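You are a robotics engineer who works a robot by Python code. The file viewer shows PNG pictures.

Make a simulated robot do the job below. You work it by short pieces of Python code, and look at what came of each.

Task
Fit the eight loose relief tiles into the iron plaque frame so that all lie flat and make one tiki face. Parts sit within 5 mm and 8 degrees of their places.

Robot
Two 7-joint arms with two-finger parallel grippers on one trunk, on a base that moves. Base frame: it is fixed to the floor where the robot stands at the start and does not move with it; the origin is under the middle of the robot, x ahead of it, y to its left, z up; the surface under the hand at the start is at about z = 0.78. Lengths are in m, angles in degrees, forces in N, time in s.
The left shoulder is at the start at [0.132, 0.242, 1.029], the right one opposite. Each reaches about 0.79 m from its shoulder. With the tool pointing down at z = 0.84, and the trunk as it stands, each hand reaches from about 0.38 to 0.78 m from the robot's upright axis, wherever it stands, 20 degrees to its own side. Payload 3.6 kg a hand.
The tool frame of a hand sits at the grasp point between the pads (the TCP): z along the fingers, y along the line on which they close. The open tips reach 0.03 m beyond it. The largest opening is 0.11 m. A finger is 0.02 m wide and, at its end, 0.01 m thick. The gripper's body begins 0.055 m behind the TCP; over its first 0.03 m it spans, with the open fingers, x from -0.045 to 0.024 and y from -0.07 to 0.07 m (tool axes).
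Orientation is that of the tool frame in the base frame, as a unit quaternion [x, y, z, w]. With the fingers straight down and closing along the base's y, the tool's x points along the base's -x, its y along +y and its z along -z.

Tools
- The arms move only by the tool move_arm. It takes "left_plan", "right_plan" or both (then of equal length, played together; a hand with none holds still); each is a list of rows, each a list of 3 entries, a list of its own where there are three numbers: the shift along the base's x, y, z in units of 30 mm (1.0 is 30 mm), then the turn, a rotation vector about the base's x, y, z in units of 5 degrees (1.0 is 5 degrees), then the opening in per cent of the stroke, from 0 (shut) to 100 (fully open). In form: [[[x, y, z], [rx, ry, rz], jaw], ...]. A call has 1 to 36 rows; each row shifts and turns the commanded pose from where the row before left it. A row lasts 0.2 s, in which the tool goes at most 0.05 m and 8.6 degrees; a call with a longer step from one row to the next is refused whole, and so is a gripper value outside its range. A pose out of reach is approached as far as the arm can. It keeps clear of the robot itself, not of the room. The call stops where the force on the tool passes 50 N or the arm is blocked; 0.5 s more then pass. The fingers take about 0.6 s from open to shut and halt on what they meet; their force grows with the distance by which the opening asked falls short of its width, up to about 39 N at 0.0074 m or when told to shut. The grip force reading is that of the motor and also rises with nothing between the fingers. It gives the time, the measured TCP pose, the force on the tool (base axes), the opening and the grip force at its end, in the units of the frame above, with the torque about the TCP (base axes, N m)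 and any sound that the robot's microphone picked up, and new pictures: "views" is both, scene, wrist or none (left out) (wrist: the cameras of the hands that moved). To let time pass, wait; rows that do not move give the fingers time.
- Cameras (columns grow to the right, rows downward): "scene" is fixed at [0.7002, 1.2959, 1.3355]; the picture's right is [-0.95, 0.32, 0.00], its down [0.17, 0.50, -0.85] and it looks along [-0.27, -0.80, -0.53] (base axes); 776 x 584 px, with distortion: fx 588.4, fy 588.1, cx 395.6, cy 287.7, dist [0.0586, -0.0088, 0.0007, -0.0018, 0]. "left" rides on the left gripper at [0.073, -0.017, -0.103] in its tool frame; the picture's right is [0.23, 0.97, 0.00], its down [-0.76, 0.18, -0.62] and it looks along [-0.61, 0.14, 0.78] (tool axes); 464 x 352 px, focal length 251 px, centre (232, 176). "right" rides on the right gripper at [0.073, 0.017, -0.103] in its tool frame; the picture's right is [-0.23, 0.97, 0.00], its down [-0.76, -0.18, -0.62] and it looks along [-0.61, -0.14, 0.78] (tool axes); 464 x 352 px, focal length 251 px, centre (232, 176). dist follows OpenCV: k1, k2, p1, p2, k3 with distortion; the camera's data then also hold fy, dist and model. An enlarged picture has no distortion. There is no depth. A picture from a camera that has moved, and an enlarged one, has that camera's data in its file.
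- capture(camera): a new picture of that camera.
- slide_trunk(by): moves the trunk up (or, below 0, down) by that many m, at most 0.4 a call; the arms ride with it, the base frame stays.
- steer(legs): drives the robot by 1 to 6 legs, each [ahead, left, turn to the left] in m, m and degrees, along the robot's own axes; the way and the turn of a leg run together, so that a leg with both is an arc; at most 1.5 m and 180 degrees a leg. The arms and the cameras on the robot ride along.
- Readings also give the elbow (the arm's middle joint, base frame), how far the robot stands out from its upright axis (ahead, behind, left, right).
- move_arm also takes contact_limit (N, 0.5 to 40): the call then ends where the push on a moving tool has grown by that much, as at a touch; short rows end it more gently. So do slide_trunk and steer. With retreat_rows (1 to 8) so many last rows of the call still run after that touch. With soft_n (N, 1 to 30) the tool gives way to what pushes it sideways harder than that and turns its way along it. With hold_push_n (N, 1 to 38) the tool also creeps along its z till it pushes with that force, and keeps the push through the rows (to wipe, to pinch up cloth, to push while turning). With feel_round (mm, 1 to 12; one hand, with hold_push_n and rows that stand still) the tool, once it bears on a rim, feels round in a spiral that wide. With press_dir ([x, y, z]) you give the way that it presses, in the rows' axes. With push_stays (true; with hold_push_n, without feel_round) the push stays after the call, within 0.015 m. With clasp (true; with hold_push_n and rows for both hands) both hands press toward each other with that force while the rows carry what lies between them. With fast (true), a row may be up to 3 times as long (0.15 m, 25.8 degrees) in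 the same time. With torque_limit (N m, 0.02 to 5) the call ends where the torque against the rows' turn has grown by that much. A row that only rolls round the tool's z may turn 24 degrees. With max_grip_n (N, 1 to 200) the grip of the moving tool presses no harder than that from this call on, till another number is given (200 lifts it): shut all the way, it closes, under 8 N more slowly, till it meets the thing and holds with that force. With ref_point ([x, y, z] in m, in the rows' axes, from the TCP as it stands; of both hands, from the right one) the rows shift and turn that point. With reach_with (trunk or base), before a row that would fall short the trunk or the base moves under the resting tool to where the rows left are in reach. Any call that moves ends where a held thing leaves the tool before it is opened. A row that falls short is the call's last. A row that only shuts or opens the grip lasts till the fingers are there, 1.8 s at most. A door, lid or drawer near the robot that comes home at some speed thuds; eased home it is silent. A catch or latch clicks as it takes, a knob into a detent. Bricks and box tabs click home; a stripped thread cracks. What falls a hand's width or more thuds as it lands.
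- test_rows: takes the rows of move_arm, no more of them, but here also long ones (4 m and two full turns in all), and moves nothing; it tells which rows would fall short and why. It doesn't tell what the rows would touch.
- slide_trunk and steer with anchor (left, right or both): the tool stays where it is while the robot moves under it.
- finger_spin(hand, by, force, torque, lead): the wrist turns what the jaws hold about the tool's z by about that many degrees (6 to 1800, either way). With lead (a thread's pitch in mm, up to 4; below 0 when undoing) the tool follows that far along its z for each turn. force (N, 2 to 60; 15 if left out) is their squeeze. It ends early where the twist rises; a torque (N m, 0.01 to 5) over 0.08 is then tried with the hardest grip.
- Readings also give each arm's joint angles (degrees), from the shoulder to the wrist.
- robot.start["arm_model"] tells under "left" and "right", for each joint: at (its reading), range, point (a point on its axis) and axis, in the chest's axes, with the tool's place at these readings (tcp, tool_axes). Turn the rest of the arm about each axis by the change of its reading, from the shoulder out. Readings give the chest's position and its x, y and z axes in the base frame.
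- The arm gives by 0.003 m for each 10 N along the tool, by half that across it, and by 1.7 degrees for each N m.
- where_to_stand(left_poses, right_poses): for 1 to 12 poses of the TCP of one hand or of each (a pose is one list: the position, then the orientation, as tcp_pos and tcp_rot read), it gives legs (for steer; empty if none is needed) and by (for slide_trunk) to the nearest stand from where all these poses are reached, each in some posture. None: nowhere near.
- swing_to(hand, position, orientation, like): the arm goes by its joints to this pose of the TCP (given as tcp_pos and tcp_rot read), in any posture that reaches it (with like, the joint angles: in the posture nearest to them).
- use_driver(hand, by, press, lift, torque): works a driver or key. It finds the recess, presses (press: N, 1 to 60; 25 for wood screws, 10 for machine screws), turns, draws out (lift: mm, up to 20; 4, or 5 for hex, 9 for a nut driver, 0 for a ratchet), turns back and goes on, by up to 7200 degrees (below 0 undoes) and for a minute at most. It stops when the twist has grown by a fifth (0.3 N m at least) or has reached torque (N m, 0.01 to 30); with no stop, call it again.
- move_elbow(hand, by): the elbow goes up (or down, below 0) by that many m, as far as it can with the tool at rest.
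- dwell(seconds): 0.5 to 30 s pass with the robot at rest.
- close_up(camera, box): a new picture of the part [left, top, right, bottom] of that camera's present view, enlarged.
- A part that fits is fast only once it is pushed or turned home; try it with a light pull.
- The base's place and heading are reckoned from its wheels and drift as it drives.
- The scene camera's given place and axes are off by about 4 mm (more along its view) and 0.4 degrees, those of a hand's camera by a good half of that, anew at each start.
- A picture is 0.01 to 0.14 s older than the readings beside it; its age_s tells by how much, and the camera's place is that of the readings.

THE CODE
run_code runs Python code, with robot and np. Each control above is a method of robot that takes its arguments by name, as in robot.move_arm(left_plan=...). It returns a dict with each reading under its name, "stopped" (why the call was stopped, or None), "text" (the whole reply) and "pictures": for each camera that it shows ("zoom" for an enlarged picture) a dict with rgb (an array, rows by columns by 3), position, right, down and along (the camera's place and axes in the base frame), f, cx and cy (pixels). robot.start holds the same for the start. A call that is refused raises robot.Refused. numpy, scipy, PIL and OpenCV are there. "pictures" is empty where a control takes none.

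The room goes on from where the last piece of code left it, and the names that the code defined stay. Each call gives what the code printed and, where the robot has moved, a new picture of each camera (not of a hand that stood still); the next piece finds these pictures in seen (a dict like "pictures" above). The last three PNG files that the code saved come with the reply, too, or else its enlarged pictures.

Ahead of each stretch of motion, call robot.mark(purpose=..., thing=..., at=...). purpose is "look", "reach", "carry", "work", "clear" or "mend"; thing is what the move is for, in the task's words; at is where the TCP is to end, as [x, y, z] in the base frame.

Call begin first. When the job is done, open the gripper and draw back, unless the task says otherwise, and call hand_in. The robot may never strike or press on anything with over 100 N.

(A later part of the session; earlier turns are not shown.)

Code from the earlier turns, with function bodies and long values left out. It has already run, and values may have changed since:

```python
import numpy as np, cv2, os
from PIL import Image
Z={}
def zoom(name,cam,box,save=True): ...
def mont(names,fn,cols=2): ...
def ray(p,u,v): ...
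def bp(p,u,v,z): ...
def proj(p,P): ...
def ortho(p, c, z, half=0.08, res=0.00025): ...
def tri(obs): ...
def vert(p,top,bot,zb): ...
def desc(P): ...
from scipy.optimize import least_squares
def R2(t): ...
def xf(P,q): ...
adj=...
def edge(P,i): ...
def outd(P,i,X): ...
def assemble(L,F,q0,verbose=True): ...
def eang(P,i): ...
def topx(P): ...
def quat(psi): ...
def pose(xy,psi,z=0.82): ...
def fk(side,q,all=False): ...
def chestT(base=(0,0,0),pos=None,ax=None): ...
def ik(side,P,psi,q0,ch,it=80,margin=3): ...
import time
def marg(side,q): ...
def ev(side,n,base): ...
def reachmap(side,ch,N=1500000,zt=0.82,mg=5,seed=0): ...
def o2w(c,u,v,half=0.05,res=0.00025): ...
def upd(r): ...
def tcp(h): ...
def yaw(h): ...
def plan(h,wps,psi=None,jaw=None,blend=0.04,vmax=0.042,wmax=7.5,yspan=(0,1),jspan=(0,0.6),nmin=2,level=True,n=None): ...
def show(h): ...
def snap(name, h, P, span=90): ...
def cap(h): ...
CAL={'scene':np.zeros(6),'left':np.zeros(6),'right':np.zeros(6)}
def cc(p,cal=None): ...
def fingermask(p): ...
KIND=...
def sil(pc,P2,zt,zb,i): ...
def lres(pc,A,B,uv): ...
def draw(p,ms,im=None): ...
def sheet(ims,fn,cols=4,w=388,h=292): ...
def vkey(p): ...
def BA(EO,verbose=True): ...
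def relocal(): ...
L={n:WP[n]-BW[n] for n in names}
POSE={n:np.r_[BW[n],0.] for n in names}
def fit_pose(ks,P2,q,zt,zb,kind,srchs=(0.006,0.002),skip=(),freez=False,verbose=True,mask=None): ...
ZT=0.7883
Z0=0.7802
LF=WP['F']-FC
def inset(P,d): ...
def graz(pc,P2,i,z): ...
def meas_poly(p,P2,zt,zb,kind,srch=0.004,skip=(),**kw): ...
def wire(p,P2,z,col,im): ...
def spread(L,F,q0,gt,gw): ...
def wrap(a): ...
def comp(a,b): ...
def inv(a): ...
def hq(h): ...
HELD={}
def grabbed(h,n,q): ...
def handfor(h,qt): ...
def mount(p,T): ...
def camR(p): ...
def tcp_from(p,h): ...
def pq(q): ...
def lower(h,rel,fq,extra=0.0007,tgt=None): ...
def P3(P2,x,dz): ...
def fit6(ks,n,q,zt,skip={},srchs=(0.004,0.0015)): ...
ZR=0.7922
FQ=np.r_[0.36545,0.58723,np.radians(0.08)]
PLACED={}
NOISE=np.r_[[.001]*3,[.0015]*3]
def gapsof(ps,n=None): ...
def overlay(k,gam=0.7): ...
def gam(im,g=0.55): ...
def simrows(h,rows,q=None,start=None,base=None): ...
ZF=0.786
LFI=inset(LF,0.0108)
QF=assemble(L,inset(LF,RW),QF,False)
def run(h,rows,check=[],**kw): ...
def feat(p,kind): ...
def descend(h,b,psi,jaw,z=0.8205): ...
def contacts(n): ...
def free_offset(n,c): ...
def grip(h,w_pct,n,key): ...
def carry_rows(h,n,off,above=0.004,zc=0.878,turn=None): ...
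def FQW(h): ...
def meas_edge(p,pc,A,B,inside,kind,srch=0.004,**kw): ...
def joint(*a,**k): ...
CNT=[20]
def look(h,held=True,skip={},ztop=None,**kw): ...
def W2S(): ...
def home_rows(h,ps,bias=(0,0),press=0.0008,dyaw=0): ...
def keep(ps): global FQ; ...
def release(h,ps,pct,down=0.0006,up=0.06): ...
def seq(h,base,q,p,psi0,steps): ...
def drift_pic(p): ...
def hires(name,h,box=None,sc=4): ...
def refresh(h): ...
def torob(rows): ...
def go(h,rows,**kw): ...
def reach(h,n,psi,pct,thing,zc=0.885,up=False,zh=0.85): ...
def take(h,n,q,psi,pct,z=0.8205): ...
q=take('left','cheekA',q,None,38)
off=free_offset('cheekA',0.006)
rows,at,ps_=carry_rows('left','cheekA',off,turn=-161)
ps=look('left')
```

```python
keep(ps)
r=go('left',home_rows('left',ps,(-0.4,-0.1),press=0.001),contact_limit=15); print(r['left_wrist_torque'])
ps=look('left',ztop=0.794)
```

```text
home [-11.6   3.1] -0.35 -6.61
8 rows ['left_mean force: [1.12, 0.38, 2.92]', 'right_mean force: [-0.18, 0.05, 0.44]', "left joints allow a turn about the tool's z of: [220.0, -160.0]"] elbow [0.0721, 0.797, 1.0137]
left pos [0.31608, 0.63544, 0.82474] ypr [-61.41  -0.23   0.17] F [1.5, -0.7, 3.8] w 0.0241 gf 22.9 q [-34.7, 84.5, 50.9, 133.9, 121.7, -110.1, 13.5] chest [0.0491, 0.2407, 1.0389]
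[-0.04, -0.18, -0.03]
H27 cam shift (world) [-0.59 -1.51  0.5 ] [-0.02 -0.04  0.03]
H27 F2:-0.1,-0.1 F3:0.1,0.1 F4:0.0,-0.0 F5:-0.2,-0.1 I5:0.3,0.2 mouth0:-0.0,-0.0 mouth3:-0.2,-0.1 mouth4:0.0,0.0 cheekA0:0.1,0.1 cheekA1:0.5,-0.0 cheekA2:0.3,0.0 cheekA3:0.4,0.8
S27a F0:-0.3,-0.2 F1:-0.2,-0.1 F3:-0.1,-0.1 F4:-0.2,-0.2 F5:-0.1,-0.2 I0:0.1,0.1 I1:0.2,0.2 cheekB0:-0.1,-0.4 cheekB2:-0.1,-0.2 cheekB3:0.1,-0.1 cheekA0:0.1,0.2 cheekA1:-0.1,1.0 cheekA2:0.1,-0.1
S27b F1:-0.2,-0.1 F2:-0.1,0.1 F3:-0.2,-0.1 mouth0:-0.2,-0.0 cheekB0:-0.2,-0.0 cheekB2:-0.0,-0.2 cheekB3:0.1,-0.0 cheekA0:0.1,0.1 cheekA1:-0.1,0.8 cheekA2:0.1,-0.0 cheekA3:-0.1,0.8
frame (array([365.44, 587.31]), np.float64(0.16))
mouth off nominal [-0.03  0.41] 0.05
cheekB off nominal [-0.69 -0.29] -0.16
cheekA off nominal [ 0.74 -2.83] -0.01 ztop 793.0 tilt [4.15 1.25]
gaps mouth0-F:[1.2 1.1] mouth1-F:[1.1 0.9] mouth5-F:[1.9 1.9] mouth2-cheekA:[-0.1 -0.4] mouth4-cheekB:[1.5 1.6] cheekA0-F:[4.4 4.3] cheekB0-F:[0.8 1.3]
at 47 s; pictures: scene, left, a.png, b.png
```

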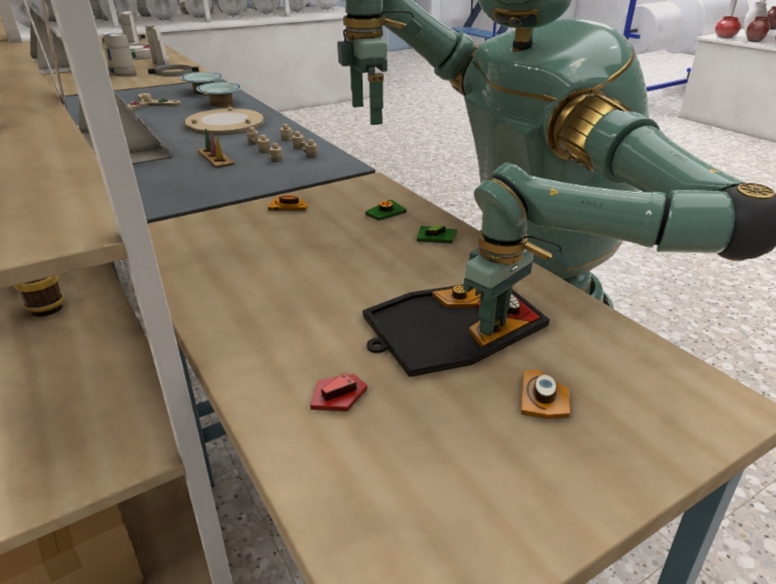

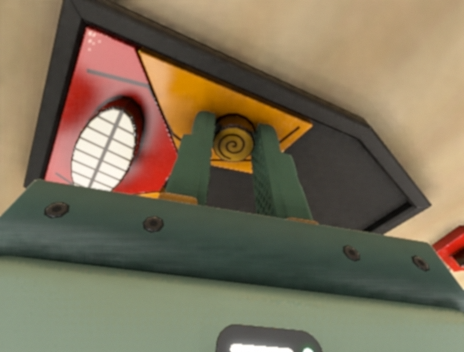

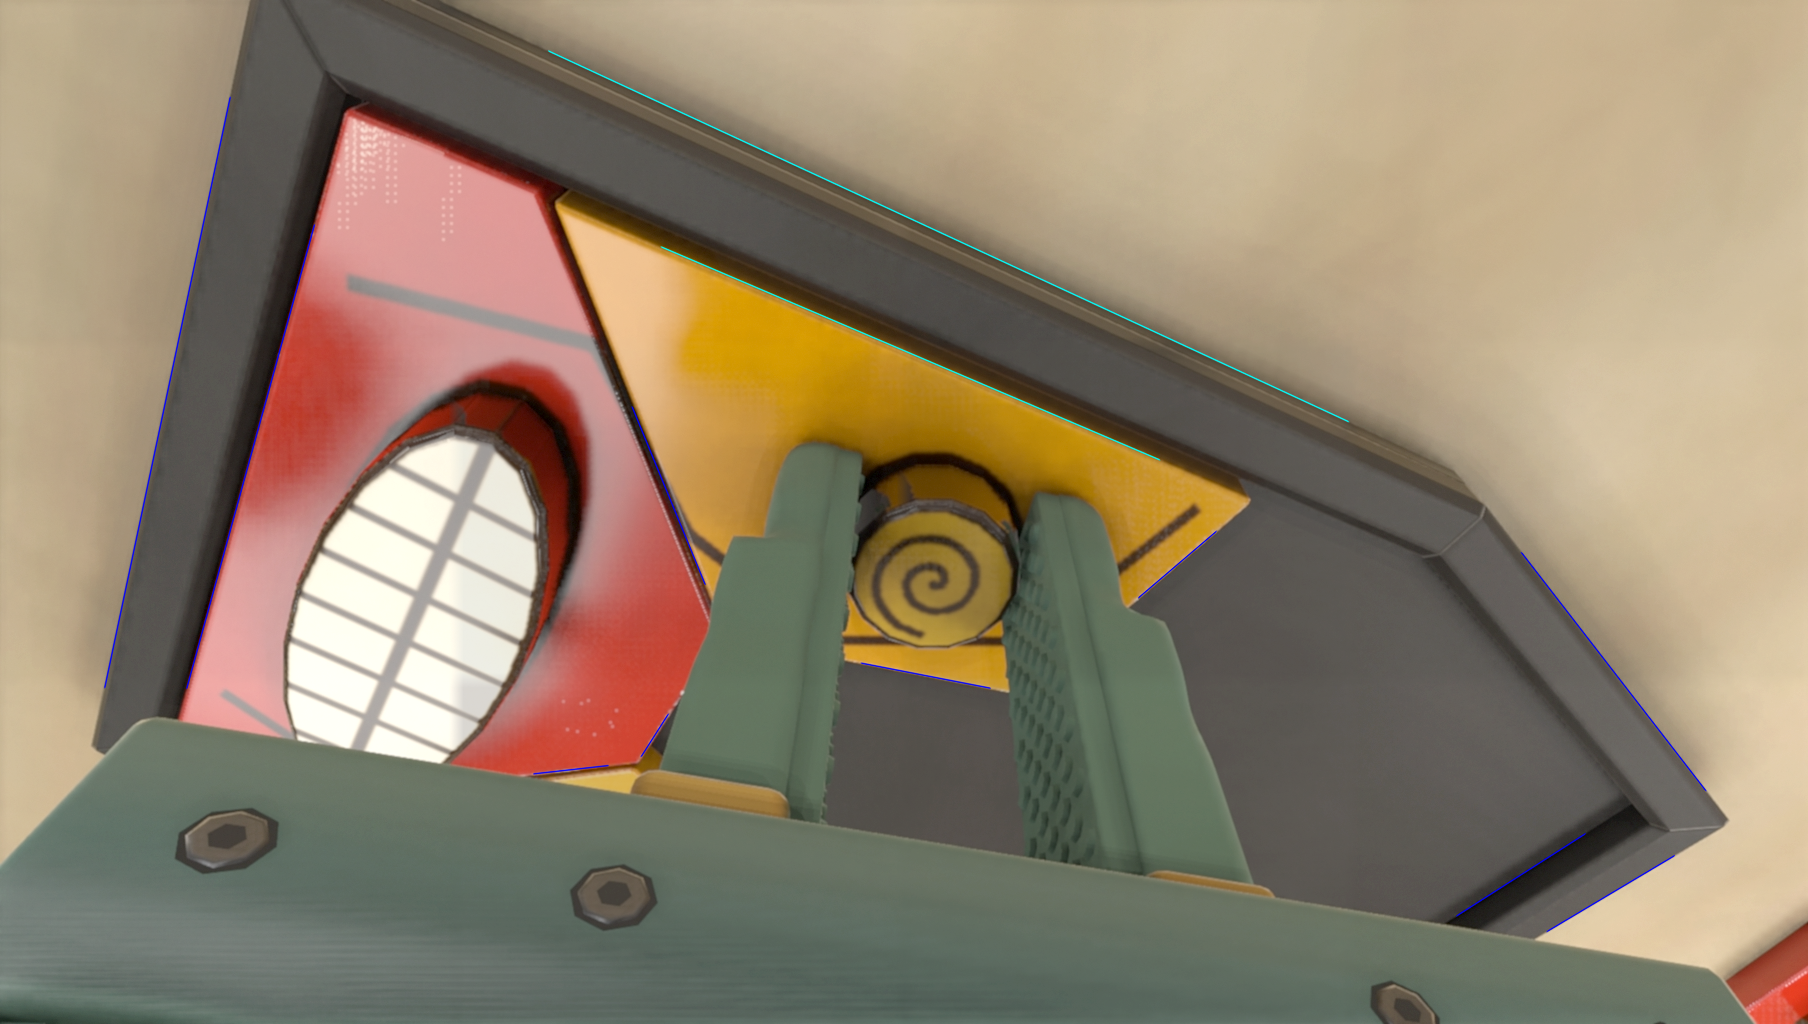

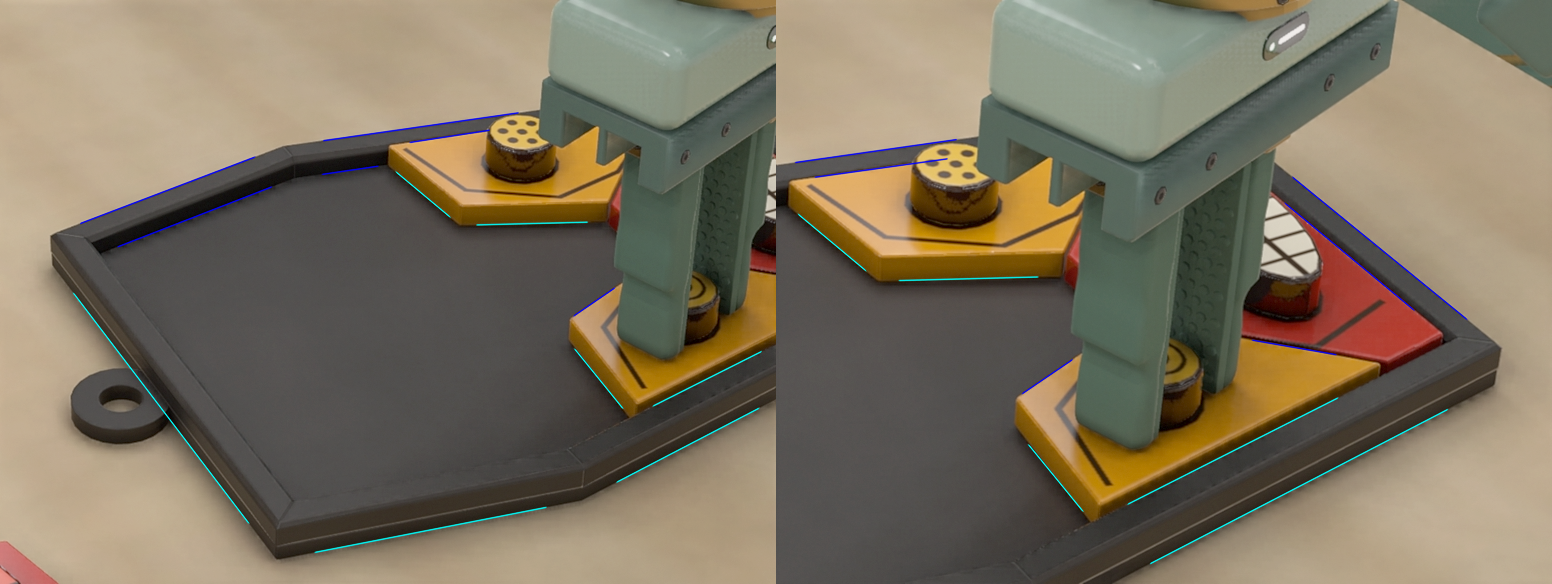

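```python
def hidden(ks,n,q):
    W=xf(L[n],q[:3]); sk=set()
    for a,i,b,j in adj:
        for m,e,o in[(a,i,b),(b,j,a)]:
            if m==n and (o=='F' or o in PLACED):
                for k in ks:
                    if graz(cc(Z[k]),W,e,0.794)>2: sk.add((k,n,e))
    return sk
def look(h,held=True,down=False,**kw):
    CNT[0]+=1; i=CNT[0]; ks=['H%d'%i,'S%da'%i,'S%db'%i]
    hires(ks[0],h); zoom(ks[1],'scene',[352,270,512,390],False); zoom(ks[2],'scene',[430,262,558,358],False)
    hd=None; sk=set()
    if held:
        n=HELD[h]['n']; q=comp(hq(h),HELD[h]['rel']); hd=(n,np.r_[q,0.794 if down else tcp(h)[0][2]-HELD[h]['dz'],0,0])
        if down: sk=hidden(ks,n,q)
    sk|=kw.pop('skip',set())
    ps=joint(ks,hd,skip=sk,**kw); gapsof(ps)
    Image.fromarray(overlay(ks[0])).save('a.png'); Image.fromarray(np.hstack([overlay(ks[1]),overlay(ks[2])])).save('b.png'); look.ks=ks; look.hd=hd
    return ps
ps=joint(look.ks,look.hd,skip=hidden(look.ks,'cheekA',look.hd[1])); gapsof(ps)
```

```text
Traceback (most recent call last):
  File "code49", line 21, in <module>
    ps=joint(look.ks,look.hd,skip=hidden(look.ks,'cheekA',look.hd[1])); gapsof(ps)
             ^^^^^^^
AttributeError: 'function' object has no attribute 'ks'
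at 47 s; pictures: none, as the robot has not moved
```

```python
ps=look('left',down=True)
```

```text
H28 cam shift (world) [-0.69 -1.44  0.32] [-0.04 -0.03  0.07]
H28 F2:-0.0,-0.0 F3:0.0,0.0 F4:-0.0,-0.0 F5:-0.1,-0.0 I5:0.3,0.3 mouth0:0.1,-0.0 mouth2:-0.1,0.6 mouth3:-0.2,-0.2 cheekA1:-0.0,-0.0 cheekA2:0.1,0.1 cheekA3:0.0,-0.1
S28a F0:-0.3,-0.2 F1:-0.2,-0.2 F3:-0.1,-0.1 F4:-0.1,-0.2 F5:-0.1,-0.2 I0:0.1,0.1 I1:0.2,0.2 cheekB0:-0.3,-0.0 cheekB2:-0.1,-0.2 cheekB3:0.1,-0.1 cheekA1:-0.0,0.0 cheekA2:-0.1,-0.0
S28b F1:-0.2,-0.1 F2:-0.1,0.0 F3:-0.2,-0.1 mouth0:-0.2,-0.1 cheekB0:-0.2,-0.0 cheekB2:-0.0,-0.2 cheekB3:0.1,-0.1 cheekA1:-0.0,0.0 cheekA2:-0.0,0.0 cheekA3:-0.1,0.1
frame (array([365.44, 587.33]), np.float64(0.14))
mouth off nominal [ 0.51 -3.99] -0.02
cheekB off nominal [-0.68 -0.31] -0.18
cheekA off nominal [ 0.27 -0.53] -0.18 ztop 794.0 tilt [0.15 0.18]
gaps mouth0-F:[1.2 1.2] mouth1-F:[5.4 5.3] mouth5-F:[-2.5 -2.4] mouth2-cheekA:[4.7 4.3] mouth4-cheekB:[-1.8 -1.6] cheekA0-F:[1.9 2.1] cheekB0-F:[0.7 1.3]
at 47 s; pictures: a.png, b.png
```

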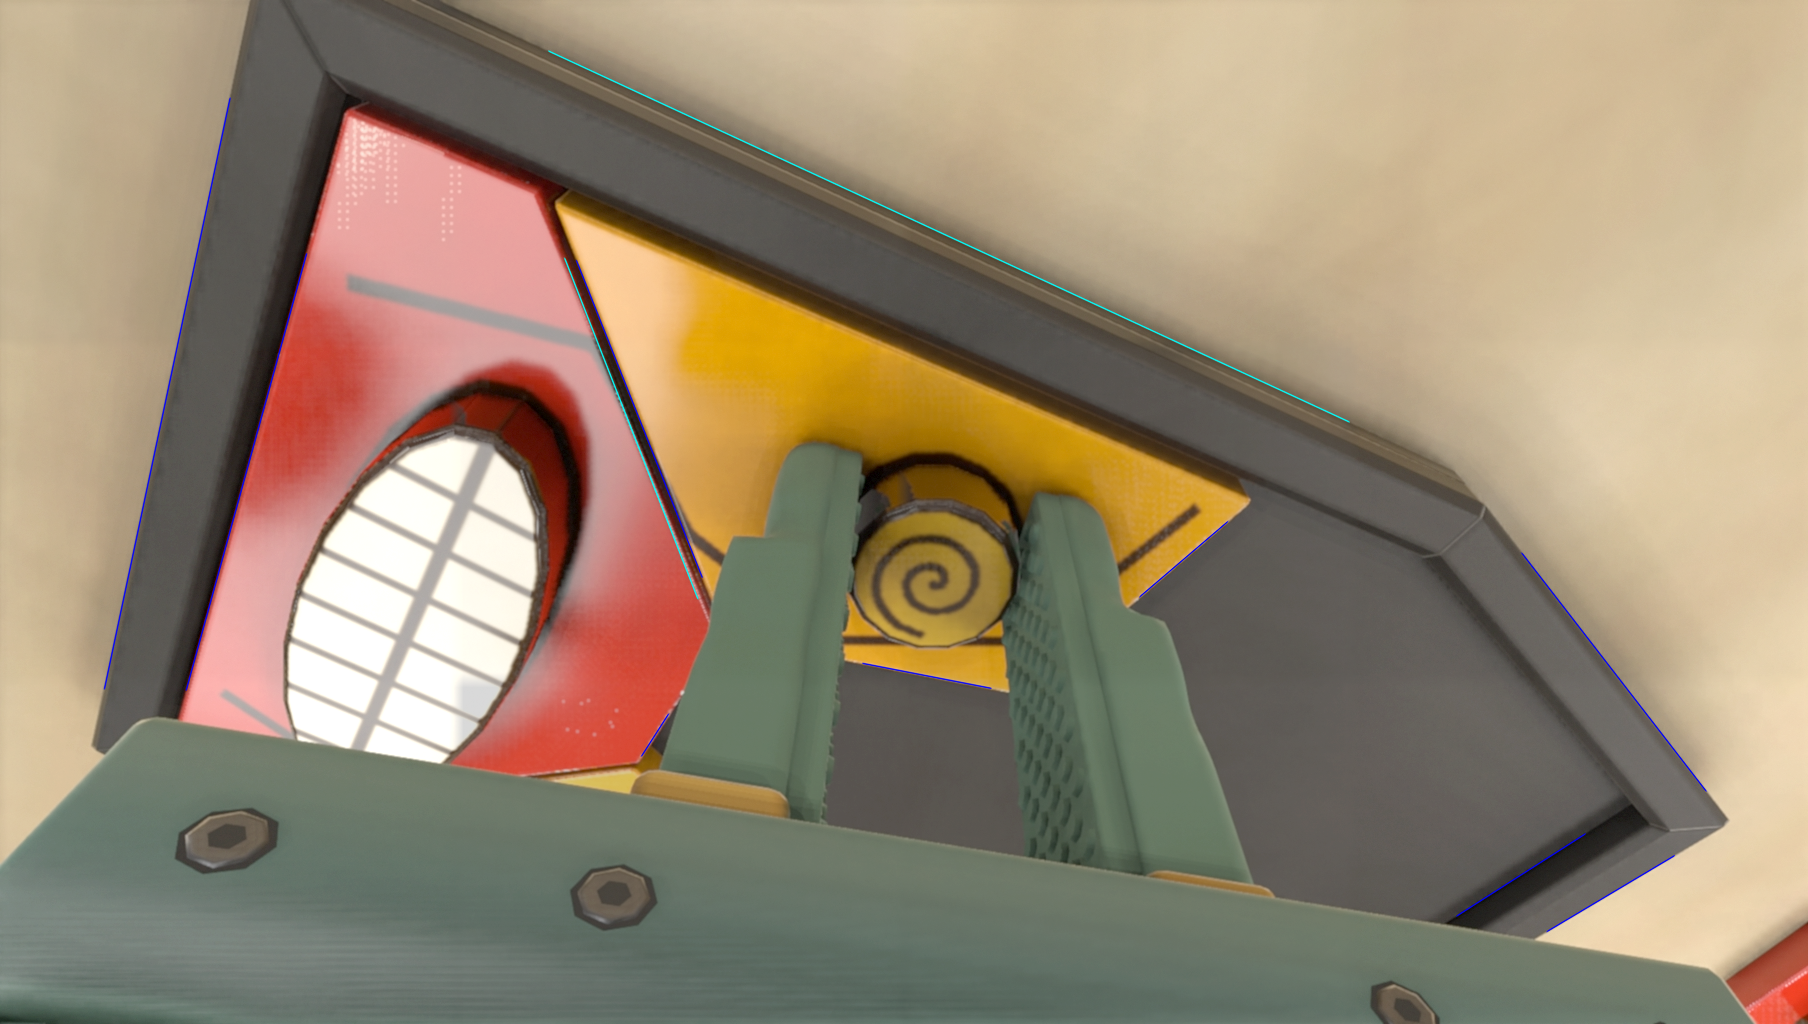

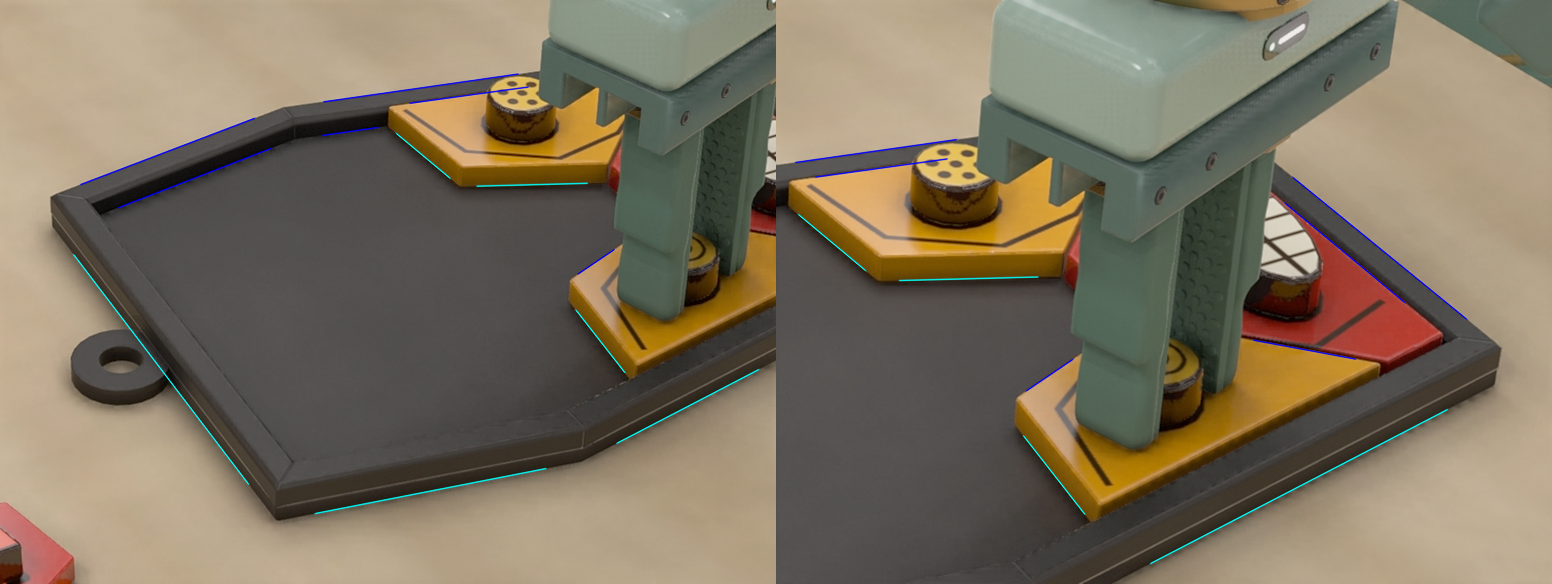

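```python
def _joint(ks,held=None,srchs=(0.003,0.0012,0.0008),skip=set(),verbose=True,down=False,noise=None,tiltsd=0.7,zsd=0.0015,sd0=0.0006):
    hk=[k for k in ks if Z[k].get('hand','scene')!='scene']; pn=list(PLACED)
    x0=np.r_[np.zeros(6*len(hk)),FQ,np.concatenate([PLACED[n] for n in pn]) if pn else [],held[1] if held else []]
    sd=np.r_[np.tile(NOISE*[1.5,1.5,1.3,1,1,1] if noise is None else noise,len(hk)),[.0005,.0005,.004],[sd0,sd0,.012]*len(pn),[.01,.01,.2,zsd,np.radians(tiltsd),np.radians(tiltsd)] if held else []]
    def un(x):
        pcs={}
        for k in ks:
            h=Z[k].get('hand','scene'); pcs[k]=cc(Z[k],{h:CAL[h]+(x[6*hk.index(k):6*hk.index(k)+6] if k in hk else 0)})
        i=6*len(hk); fq=x[i:i+3]; i+=3; W=xf(LF,fq); Wi=xf(LFI,fq); z=lambda P,h:np.c_[P,np.full(len(P),h)]
        O={'F':(z(W,ZR),z(W,Z0)),'I':(z(Wi,ZF),z(Wi,ZF))}; ps={'F':fq}
        for n in pn: W=xf(L[n],x[i:i+3]); O[n]=(z(W,ZF+0.008),z(W,ZF)); ps[n]=x[i:i+3]; i+=3
        if held: O[held[0]]=(P3(L[held[0]],x[i:],0),P3(L[held[0]],x[i:],-0.008)); ps[held[0]]=x[i:]
        return pcs,O,ps
    x=x0.copy()
    for it,sr in enumerate(srchs):
        pcs,O,ps=un(x); M=[]
        for k in ks:
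            pc=pcs[k]; sh=Z[k]['rgb'].shape[:2]
            def hull(n,grow=9):
                m=np.zeros(sh,np.uint8); P=np.vstack(O[n])
                if n!=(held or [0])[0] or down: P=np.vstack([O[n][0],O[n][0]-[0,0,0.002]]) if down and held and n==held[0] else P
                if ((P-pc['position'])@pc['along']).min()>0.02: cv2.fillConvexPoly(m,cv2.convexHull(proj(pc,P).round().astype(np.int32)),1)
                return cv2.dilate(m,np.ones((grow,grow),np.uint8))
            hm=hull(held[0],3 if down else 11) if held else np.zeros(sh,np.uint8)
            allm=hm.copy()
            for n in pn: allm|=hull(n,5)
            for n,(T,B) in O.items():
                for i in range(len(T)):
                    if (k,n,i) in skip or (k,n) in skip or (n,i) in skip: continue
                    g=graz(pc,T[:,:2],i,T[0,2]); side=g>0; kind=KIND.get(n,'dark'); mask=hm; j=(i+1)%len(T); w=1
                    if n=='I':
                        if g>-18: continue
                        side=False; mask=allm; w=0.5
                    elif n=='F':
                        mask=allm
                        if 0<g<14: w=0.3
                    else:
                        nb=[b for a,ii,b,jj in adj if (a,ii)==(n,i)]+[a for a,ii,b,jj in adj if (b,jj)==(n,i)]
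                        cov=any(b=='F' or b in O for b in nb)
                        if held and n==held[0]: mask=None; cov=cov and down
                        if g>2 and (cov or g<14):
                            if it==0: continue
                            side=False; w=0.35
                        else: side=g>=14
                    E=B if side else T; ins=E.mean(0) if n!='I' else E[i]+E[j]-E.mean(0)
                    m=meas_edge(Z[k],pc,E[i],E[j],ins,kind,sr,mask=mask,thr=0.02 if n=='I' else 0.035)
                    if m: M.append((k,n,i,side,m[0],m[1],w*min(1,np.sqrt(m[1]/40))))
        def raw(x):
            pcs,O,ps=un(x); o=[]
            for k,n,i,side,uv,c,w in M:
                E=O[n][1 if side else 0]; pc=pcs[k]; a,b_=E[i],E[(i+1)%len(E)]
                o.append(lres(pc,a,b_,uv)*(((a+b_)/2-pc['position'])@pc['along'])/pc['f']*1000)
            return np.concatenate(o)
        wv=np.repeat([m[6] for m in M],2); c_=0.8 if it==0 else 0.4
        def res(x):
            r=raw(x); return np.r_[np.sign(r)*c_*np.sqrt(np.log1p((r/c_)**2))*wv/0.2,(x-x0)/sd]
        s=least_squares(res,x,x_scale=np.minimum(sd,0.01),max_nfev=20); x=s.x
    pcs,O,ps=un(x); joint.M=M; joint.pcs=pcs; joint.O=O; joint.x=x; rr=raw(x)
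    if verbose:
        for j,k in enumerate(hk): print(k,'cam shift (world)',((pcs[k]['position']-cc(Z[k])['position'])*1000).round(2),np.degrees(x[6*j+3:6*j+6]).round(2))
        print('edges',len(M),'rms %.2f'%np.sqrt(np.mean(rr**2)),'big:',' '.join('%s/%s%d:%.1f,%.1f'%(m[0],m[1],m[2],*rr[2*j:2*j+2]) for j,m in enumerate(M) if abs(rr[2*j:2*j+2]).max()>0.45))
        if held: print('held edges',' '.join('%s/%d:%.1f,%.1f'%(m[0],m[2],*rr[2*j:2*j+2]) for j,m in enumerate(M) if m[1]==held[0]))
        print('frame',pq(ps['F']))
        for n in ps:
            if n!='F':
                rel=comp(inv(ps['F']),ps[n][:3]); d=rel-QF[n]
                print(n,'off nominal',(d[:2]*1000).round(2),round(wrap(np.degrees(d[2])),2),*(['ztop %.1f'%(ps[n][3]*1000),'tilt',np.degrees(ps[n][4:]).round(2)] if len(ps[n])>3 else []))
    return ps
LK={}
def look(h,held=True,down=False,**kw):
    CNT[0]+=1; i=CNT[0]; ks=['H%d'%i,'S%da'%i,'S%db'%i]
    hires(ks[0],h); zoom(ks[1],'scene',[352,270,512,390],False); zoom(ks[2],'scene',[430,262,558,358],False)
    hd=None
    if held:
        n=HELD[h]['n']; q=comp(hq(h),HELD[h]['rel']); hd=(n,np.r_[q,0.794 if down else tcp(h)[0][2]-HELD[h]['dz'],0,0])
    LK.update(ks=ks,hd=hd); ps=joint(ks,hd,down=down,**kw); gapsof(ps)
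    Image.fromarray(overlay(ks[0])).save('a.png'); Image.fromarray(np.hstack([overlay(ks[1]),overlay(ks[2])])).save('b.png')
    return ps
t0=time.time(); ps=joint(look.ks if hasattr(look,'ks') else ['H28','S28a','S28b'],('cheekA',np.r_[comp(hq('left'),HELD['left']['rel']),0.794,0,0]),down=True); gapsof(ps); print(time.time()-t0)
```

```text
H28 cam shift (world) [-0.64 -1.47  0.33] [-0.04 -0.03  0.05]
edges 41 rms 0.23 big: H28/I5:0.5,0.5 H28/mouth2:0.5,0.6 S28a/cheekA0:-0.6,-0.5 S28b/mouth2:0.2,0.5 S28b/cheekA0:-0.4,-0.5
held edges H28/0:-0.4,-0.4 H28/1:-0.1,-0.0 H28/2:0.1,0.1 H28/3:-0.1,-0.1 S28a/0:-0.6,-0.5 S28a/1:-0.0,-0.0 S28a/2:-0.1,0.0 S28b/0:-0.4,-0.5 S28b/1:-0.0,-0.0 S28b/2:-0.1,0.1 S28b/3:-0.0,0.0
frame (array([365.45, 587.33]), np.float64(0.14))
mouth off nominal [-0.04  0.47] 0.06
cheekB off nominal [-0.7  -0.29] -0.16
cheekA off nominal [ 0.29 -0.41] -0.04 ztop 794.0 tilt [-0.11  0.1 ]
gaps mouth0-F:[1.3 1.1] mouth1-F:[1.  0.8] mouth5-F:[1.9 2. ] mouth2-cheekA:[1.5 1.2] mouth4-cheekB:[1.5 1.7] cheekA0-F:[1.9 1.9] cheekB0-F:[0.8 1.3]
5.28044867515564
at 47 s; pictures: none, as the robot has not moved
```

```python
def release_and_reach(h,ps,pct_rel,nudge,n,psi,pct,thing,down=0.0,zc=0.885,zh=0.85):
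    m=HELD[h]['n']; PLACED[m]=ps[m][:3].copy(); keep(ps); PLACED[m][:2]+=np.array(nudge)/1000*0.7
    p0,_=tcp(h)
    robot.mark(purpose='clear',thing=TN[m],at=[float(p0[0]),float(p0[1]),float(p0[2])])
    pre=[[[nudge[0]/30,nudge[1]/30,-down/0.03],[0,0,0],0]] if (np.any(nudge) or down) else []
    go(h,pre+[[[0,0,0],[0,0,0],pct_rel]])
    return reach(h,n,psi,pct,thing,zc,zh=zh)
TN={'mouth':'mouth tile','nose':'nose tile','cheekA':'spiral cheek tile','cheekB':'dotted cheek tile','eyeA':'open eye tile','eyeB':'winking eye tile','gA':'flower brow tile','gB':'leaf brow tile'}
q=release_and_reach('left',ps,36,(-0.6,0.5),'nose',-69.1,55,TN['nose'])
```

```text
2 rows ["left joints allow a turn about the tool's z of: [220.0, -160.0]"] elbow [0.0729, 0.7946, 1.0125]
left pos [0.31567, 0.6357, 0.82452] ypr [-61.39  -0.3    0.12] F [0.7, -0.4, 4.2] w 0.0398 gf 0.0 q [-34.7, 84.3, 50.9, 133.9, 121.7, -110.2, 13.4] chest [0.0492, 0.2407, 1.0389]
every row is in reach (array([-61., 132.,  63.,  58., 134., -93., -35.]), np.float64(0.1), array([0.294, 0.696, 1.062]), np.float64(1.017))
11 rows ["left joints allow a turn about the tool's z of: [140.0, -220.0]"] elbow [0.2892, 0.6989, 1.0793]
left pos [0.57975, 0.69222, 0.85238] ypr [-69.46   0.15  -0.1 ] F [0.5, 0.2, -0.4] w 0.0607 gf 0.1 q [-57.0, 131.9, 61.9, 59.1, 137.0, -97.5, -32.8] chest [0.0494, 0.2409, 1.0391]
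fit [580.62 694.52] -0.32 dz -0.00 [(0, 70, [0.31, 0.07]), (1, 32, [0.08, -0.05]), (2, 72, [-0.02, -0.24]), (3, 51, [0.28, 0.13]), (4, 72, [-0.1, -0.25])]
expected (array([578.79, 691.91]), np.float64(0.0))
at 50 s; pictures: scene, left, a.png
```

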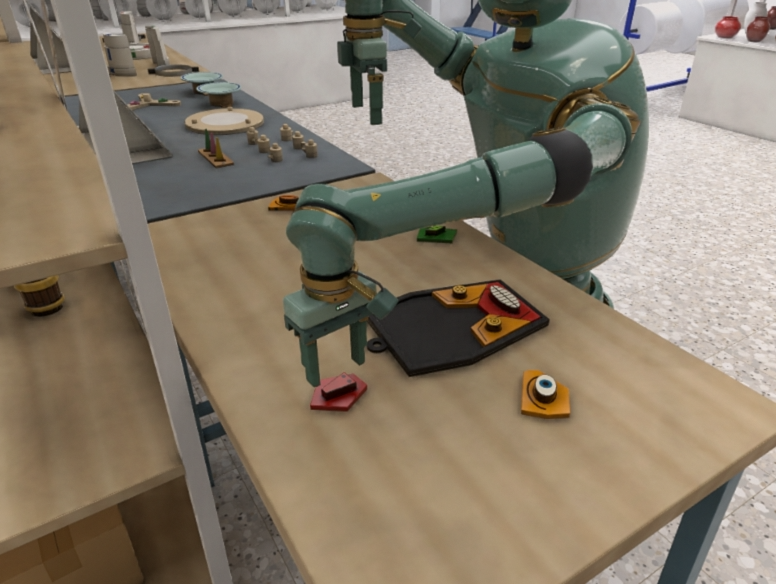

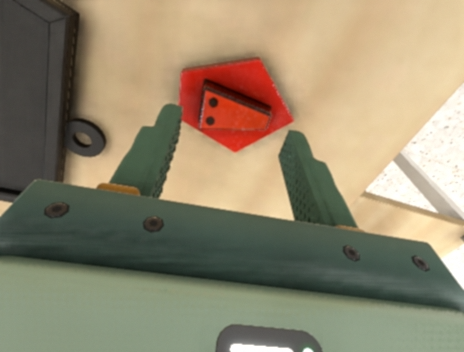

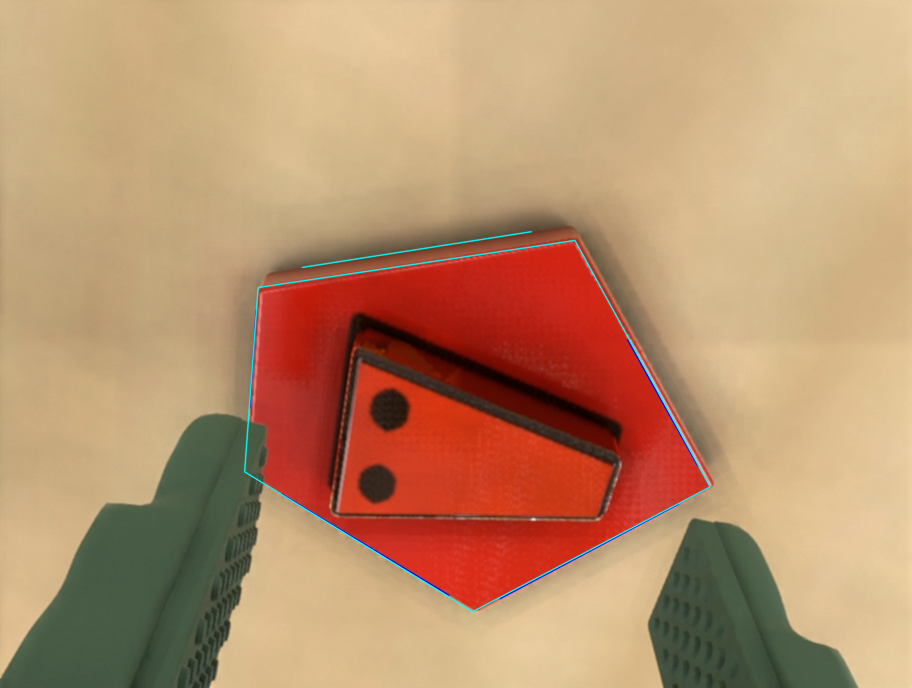

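```python
B=np.array([bp(cc(Z[reach.k]),u,v,0.802)[:2] for u,v in[(356,349),(620,460),(601,519),(334,516)]]); print(B.mean(0),q[:2]); desc(B)
ax=(B[1]+B[2]-B[0]-B[3])/2; a=np.degrees(np.arctan2(ax[1],ax[0])); print(a)
q=take('left','nose',q,-69.0,55,z=0.8215)
```

```text
[0.58082691 0.69440017] [0.58062176 0.69452157]
    [554.7 699.6] int 77.9  edge 45.5 dir 10.1
    [599.5 707.6] int 101.8  edge 10.9 dir -68.1
    [603.6 697.4] int 100.8  edge 45.2 dir -147.3
    [565.6 673. ] int 79.5  edge 28.7 dir 112.2
21.404257390837852
descend [  1.    2.2 -30.9] 0.5
4 rows ["left joints allow a turn about the tool's z of: [140.0, -220.0]"] elbow [0.2919, 0.6978, 1.0636]
left pos [0.58063, 0.69461, 0.81831] ypr [-6.892e+01  1.400e-01 -5.000e-02] F [0.7, -0.3, 0.8] w 0.0608 gf 0.1 q [-60.7, 132.4, 61.6, 57.8, 135.0, -92.5, -35.2] chest [0.0492, 0.2407, 1.0391]
fit [578.94 694.58] 0.24 dz -0.00 [(0, 43, [0.92, 0.99]), (2, 72, [0.1, 0.19]), (3, 36, [-0.0, 0.04]), (4, 33, [0.11, 0.1])]
centre error 1.6 184
1 rows ['left_mean force: [0.29, -0.53, 3.29]', 'right_mean force: [-0.01, -0.06, -0.31]', "left joints allow a turn about the tool's z of: [140.0, -220.0]"] elbow [0.2919, 0.6978, 1.0636]
left pos [0.58067, 0.69628, 0.82007] ypr [-68.89   0.    -0.1 ] F [-0.4, 1.0, 4.4] w 0.0455 gf 23.6 q [-60.8, 132.4, 61.6, 57.5, 135.2, -92.8, -35.4] chest [0.0502, 0.2416, 1.0377]
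fit [581.3  696.02] -0.03 dz -0.00 [(0, 49, [0.16, 0.15]), (1, 32, [0.04, 0.02]), (2, 72, [-0.09, -0.04]), (3, 33, [0.53, 0.5]), (4, 41, [-0.08, -0.1])]
rel [0.5 0.5] 68.9 dz 0.031769999999999965
at 54 s; pictures: scene, left, a.png
```

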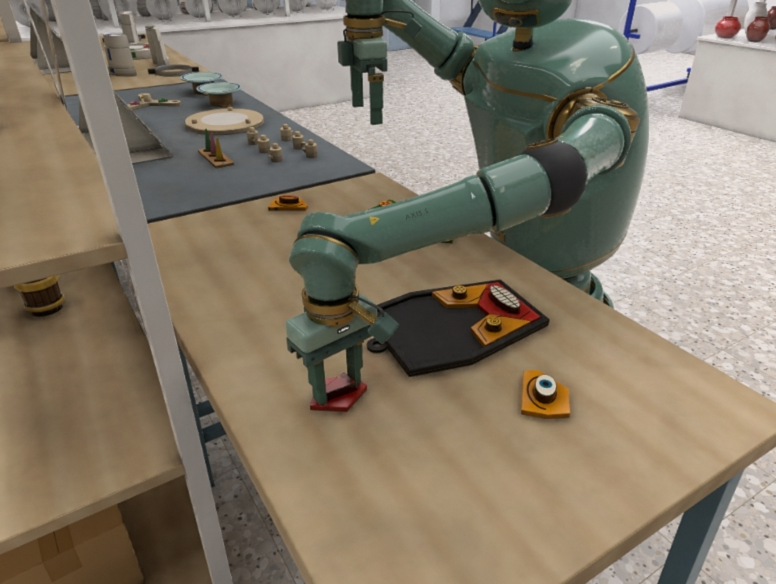

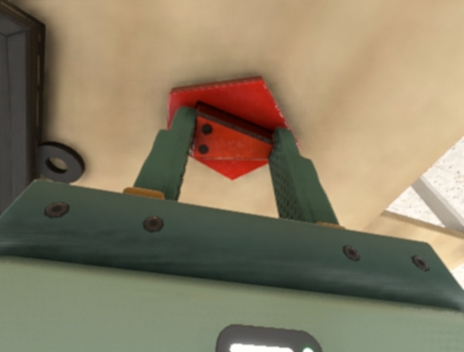

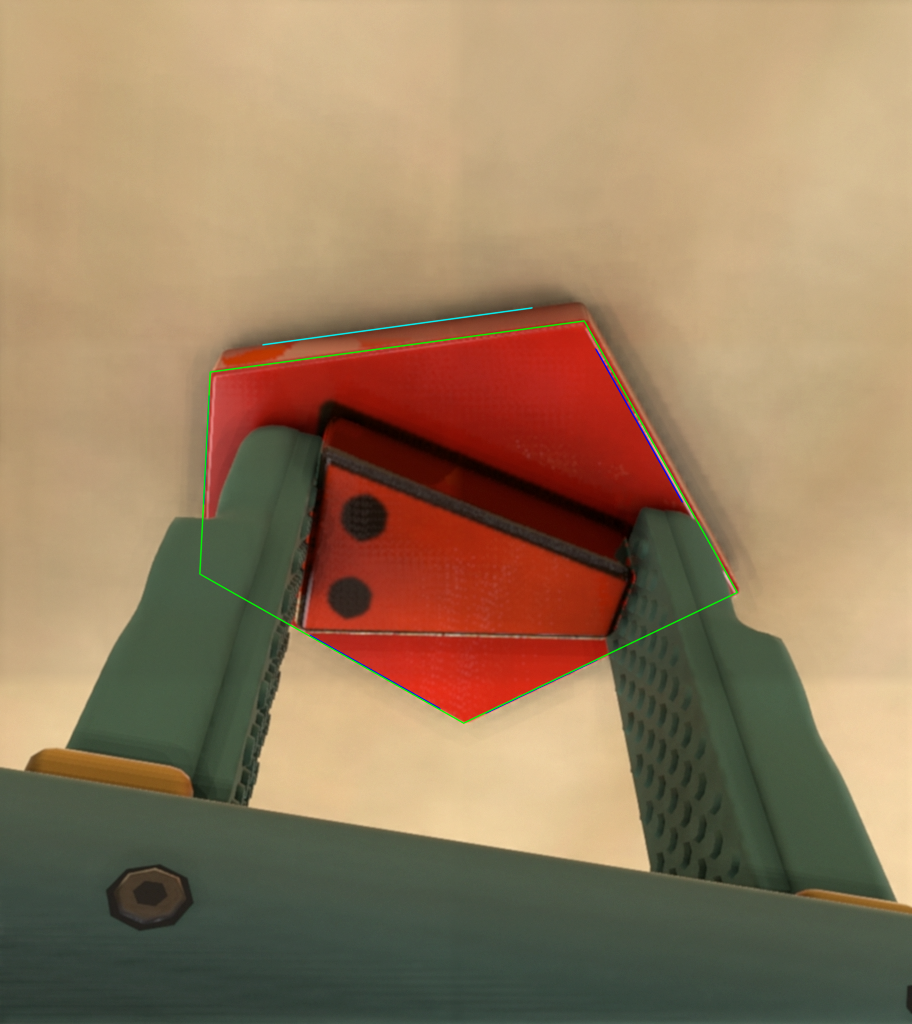

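```python
off=free_offset('nose',0.005)
HELD['left']['dz']=0.0310
rows,at,ps_=carry_rows('left','nose',off)
robot.mark(purpose='carry',thing=TN['nose'],at=[float(v) for v in comp(FQ,QF['nose'])[:2]]+[0.825])
r=run('left',rows); print(at,ps_)
ps=look('left')
```

```text
offset [13.3  1.3] True
every row is in reach (array([-41., 102.,  54., 130., 121., -98.,  -4.]), np.float64(0.0), array([0.15 , 0.784, 1.062]), np.float64(1.062))
14 rows ["left joints allow a turn about the tool's z of: [170.0, -210.0]"] elbow [0.149, 0.7822, 1.0636]
left pos [0.35791, 0.58667, 0.82724] ypr [-8.296e+01  1.900e-01 -8.000e-02] F [0.0, -0.6, -0.7] w 0.0455 gf 23.4 q [-38.9, 101.9, 51.1, 130.3, 120.2, -97.3, -3.7] chest [0.0507, 0.2405, 1.038]
[0.35822193025334403, 0.5871753795099756, 0.8290000000000001] -83.11577322437465
H32 cam shift (world) [-1.66 -0.95 -0.69] [-0.01 -0.07  0.08]
edges 65 rms 0.25 big: H32/mouth2:-0.5,-0.5 H32/cheekB1:-0.4,-0.6 H32/cheekB2:-0.5,-0.2 H32/nose3:-0.5,-0.5 S32a/cheekB1:-0.3,0.7 S32a/cheekB2:0.9,0.2 S32a/cheekA0:-0.4,-0.6 S32b/mouth1:-0.5,-0.4 S32b/cheekB1:-0.2,-0.5 S32b/cheekB2:0.8,0.6 S32b/cheekA0:-0.3,-0.6 S32b/nose0:-0.2,0.5
held edges H32/0:0.2,-0.1 H32/1:-0.1,-0.2 H32/2:0.0,-0.0 H32/3:-0.5,-0.5 H32/4:0.1,-0.0 S32a/0:-0.3,0.4 S32a/1:-0.0,-0.1 S32a/2:0.1,-0.1 S32a/3:0.0,-0.1 S32a/4:-0.2,-0.2 S32b/0:-0.2,0.5 S32b/1:0.0,-0.0 S32b/2:-0.0,-0.0 S32b/3:0.0,-0.1 S32b/4:-0.1,-0.2
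frame (array([365.41, 587.35]), np.float64(0.08))
mouth off nominal [-0.84 -0.77] 0.5
cheekB off nominal [-0.42 -0.58] 0.1
cheekA off nominal [-1.93 -0.5 ] 0.84
nose off nominal [11.3  0.3] -0.09 ztop 795.6 tilt [ 0.05 -0.03]
gaps mouth0-F:[ 0.8 -0.3] mouth1-F:[2.1 1.7] mouth5-F:[0.7 0.5] mouth2-cheekA:[1.1 1.3] mouth3-nose:[14.  13.6] mouth4-cheekB:[1.8 1.7] nose2-cheekA:[6.9 7.7] nose0-cheekB:[5.8 6.1] cheekA0-F:[2.2 0.7] cheekB0-F:[0.7 0.7]
at 57 s; pictures: scene, left, a.png, b.png
```

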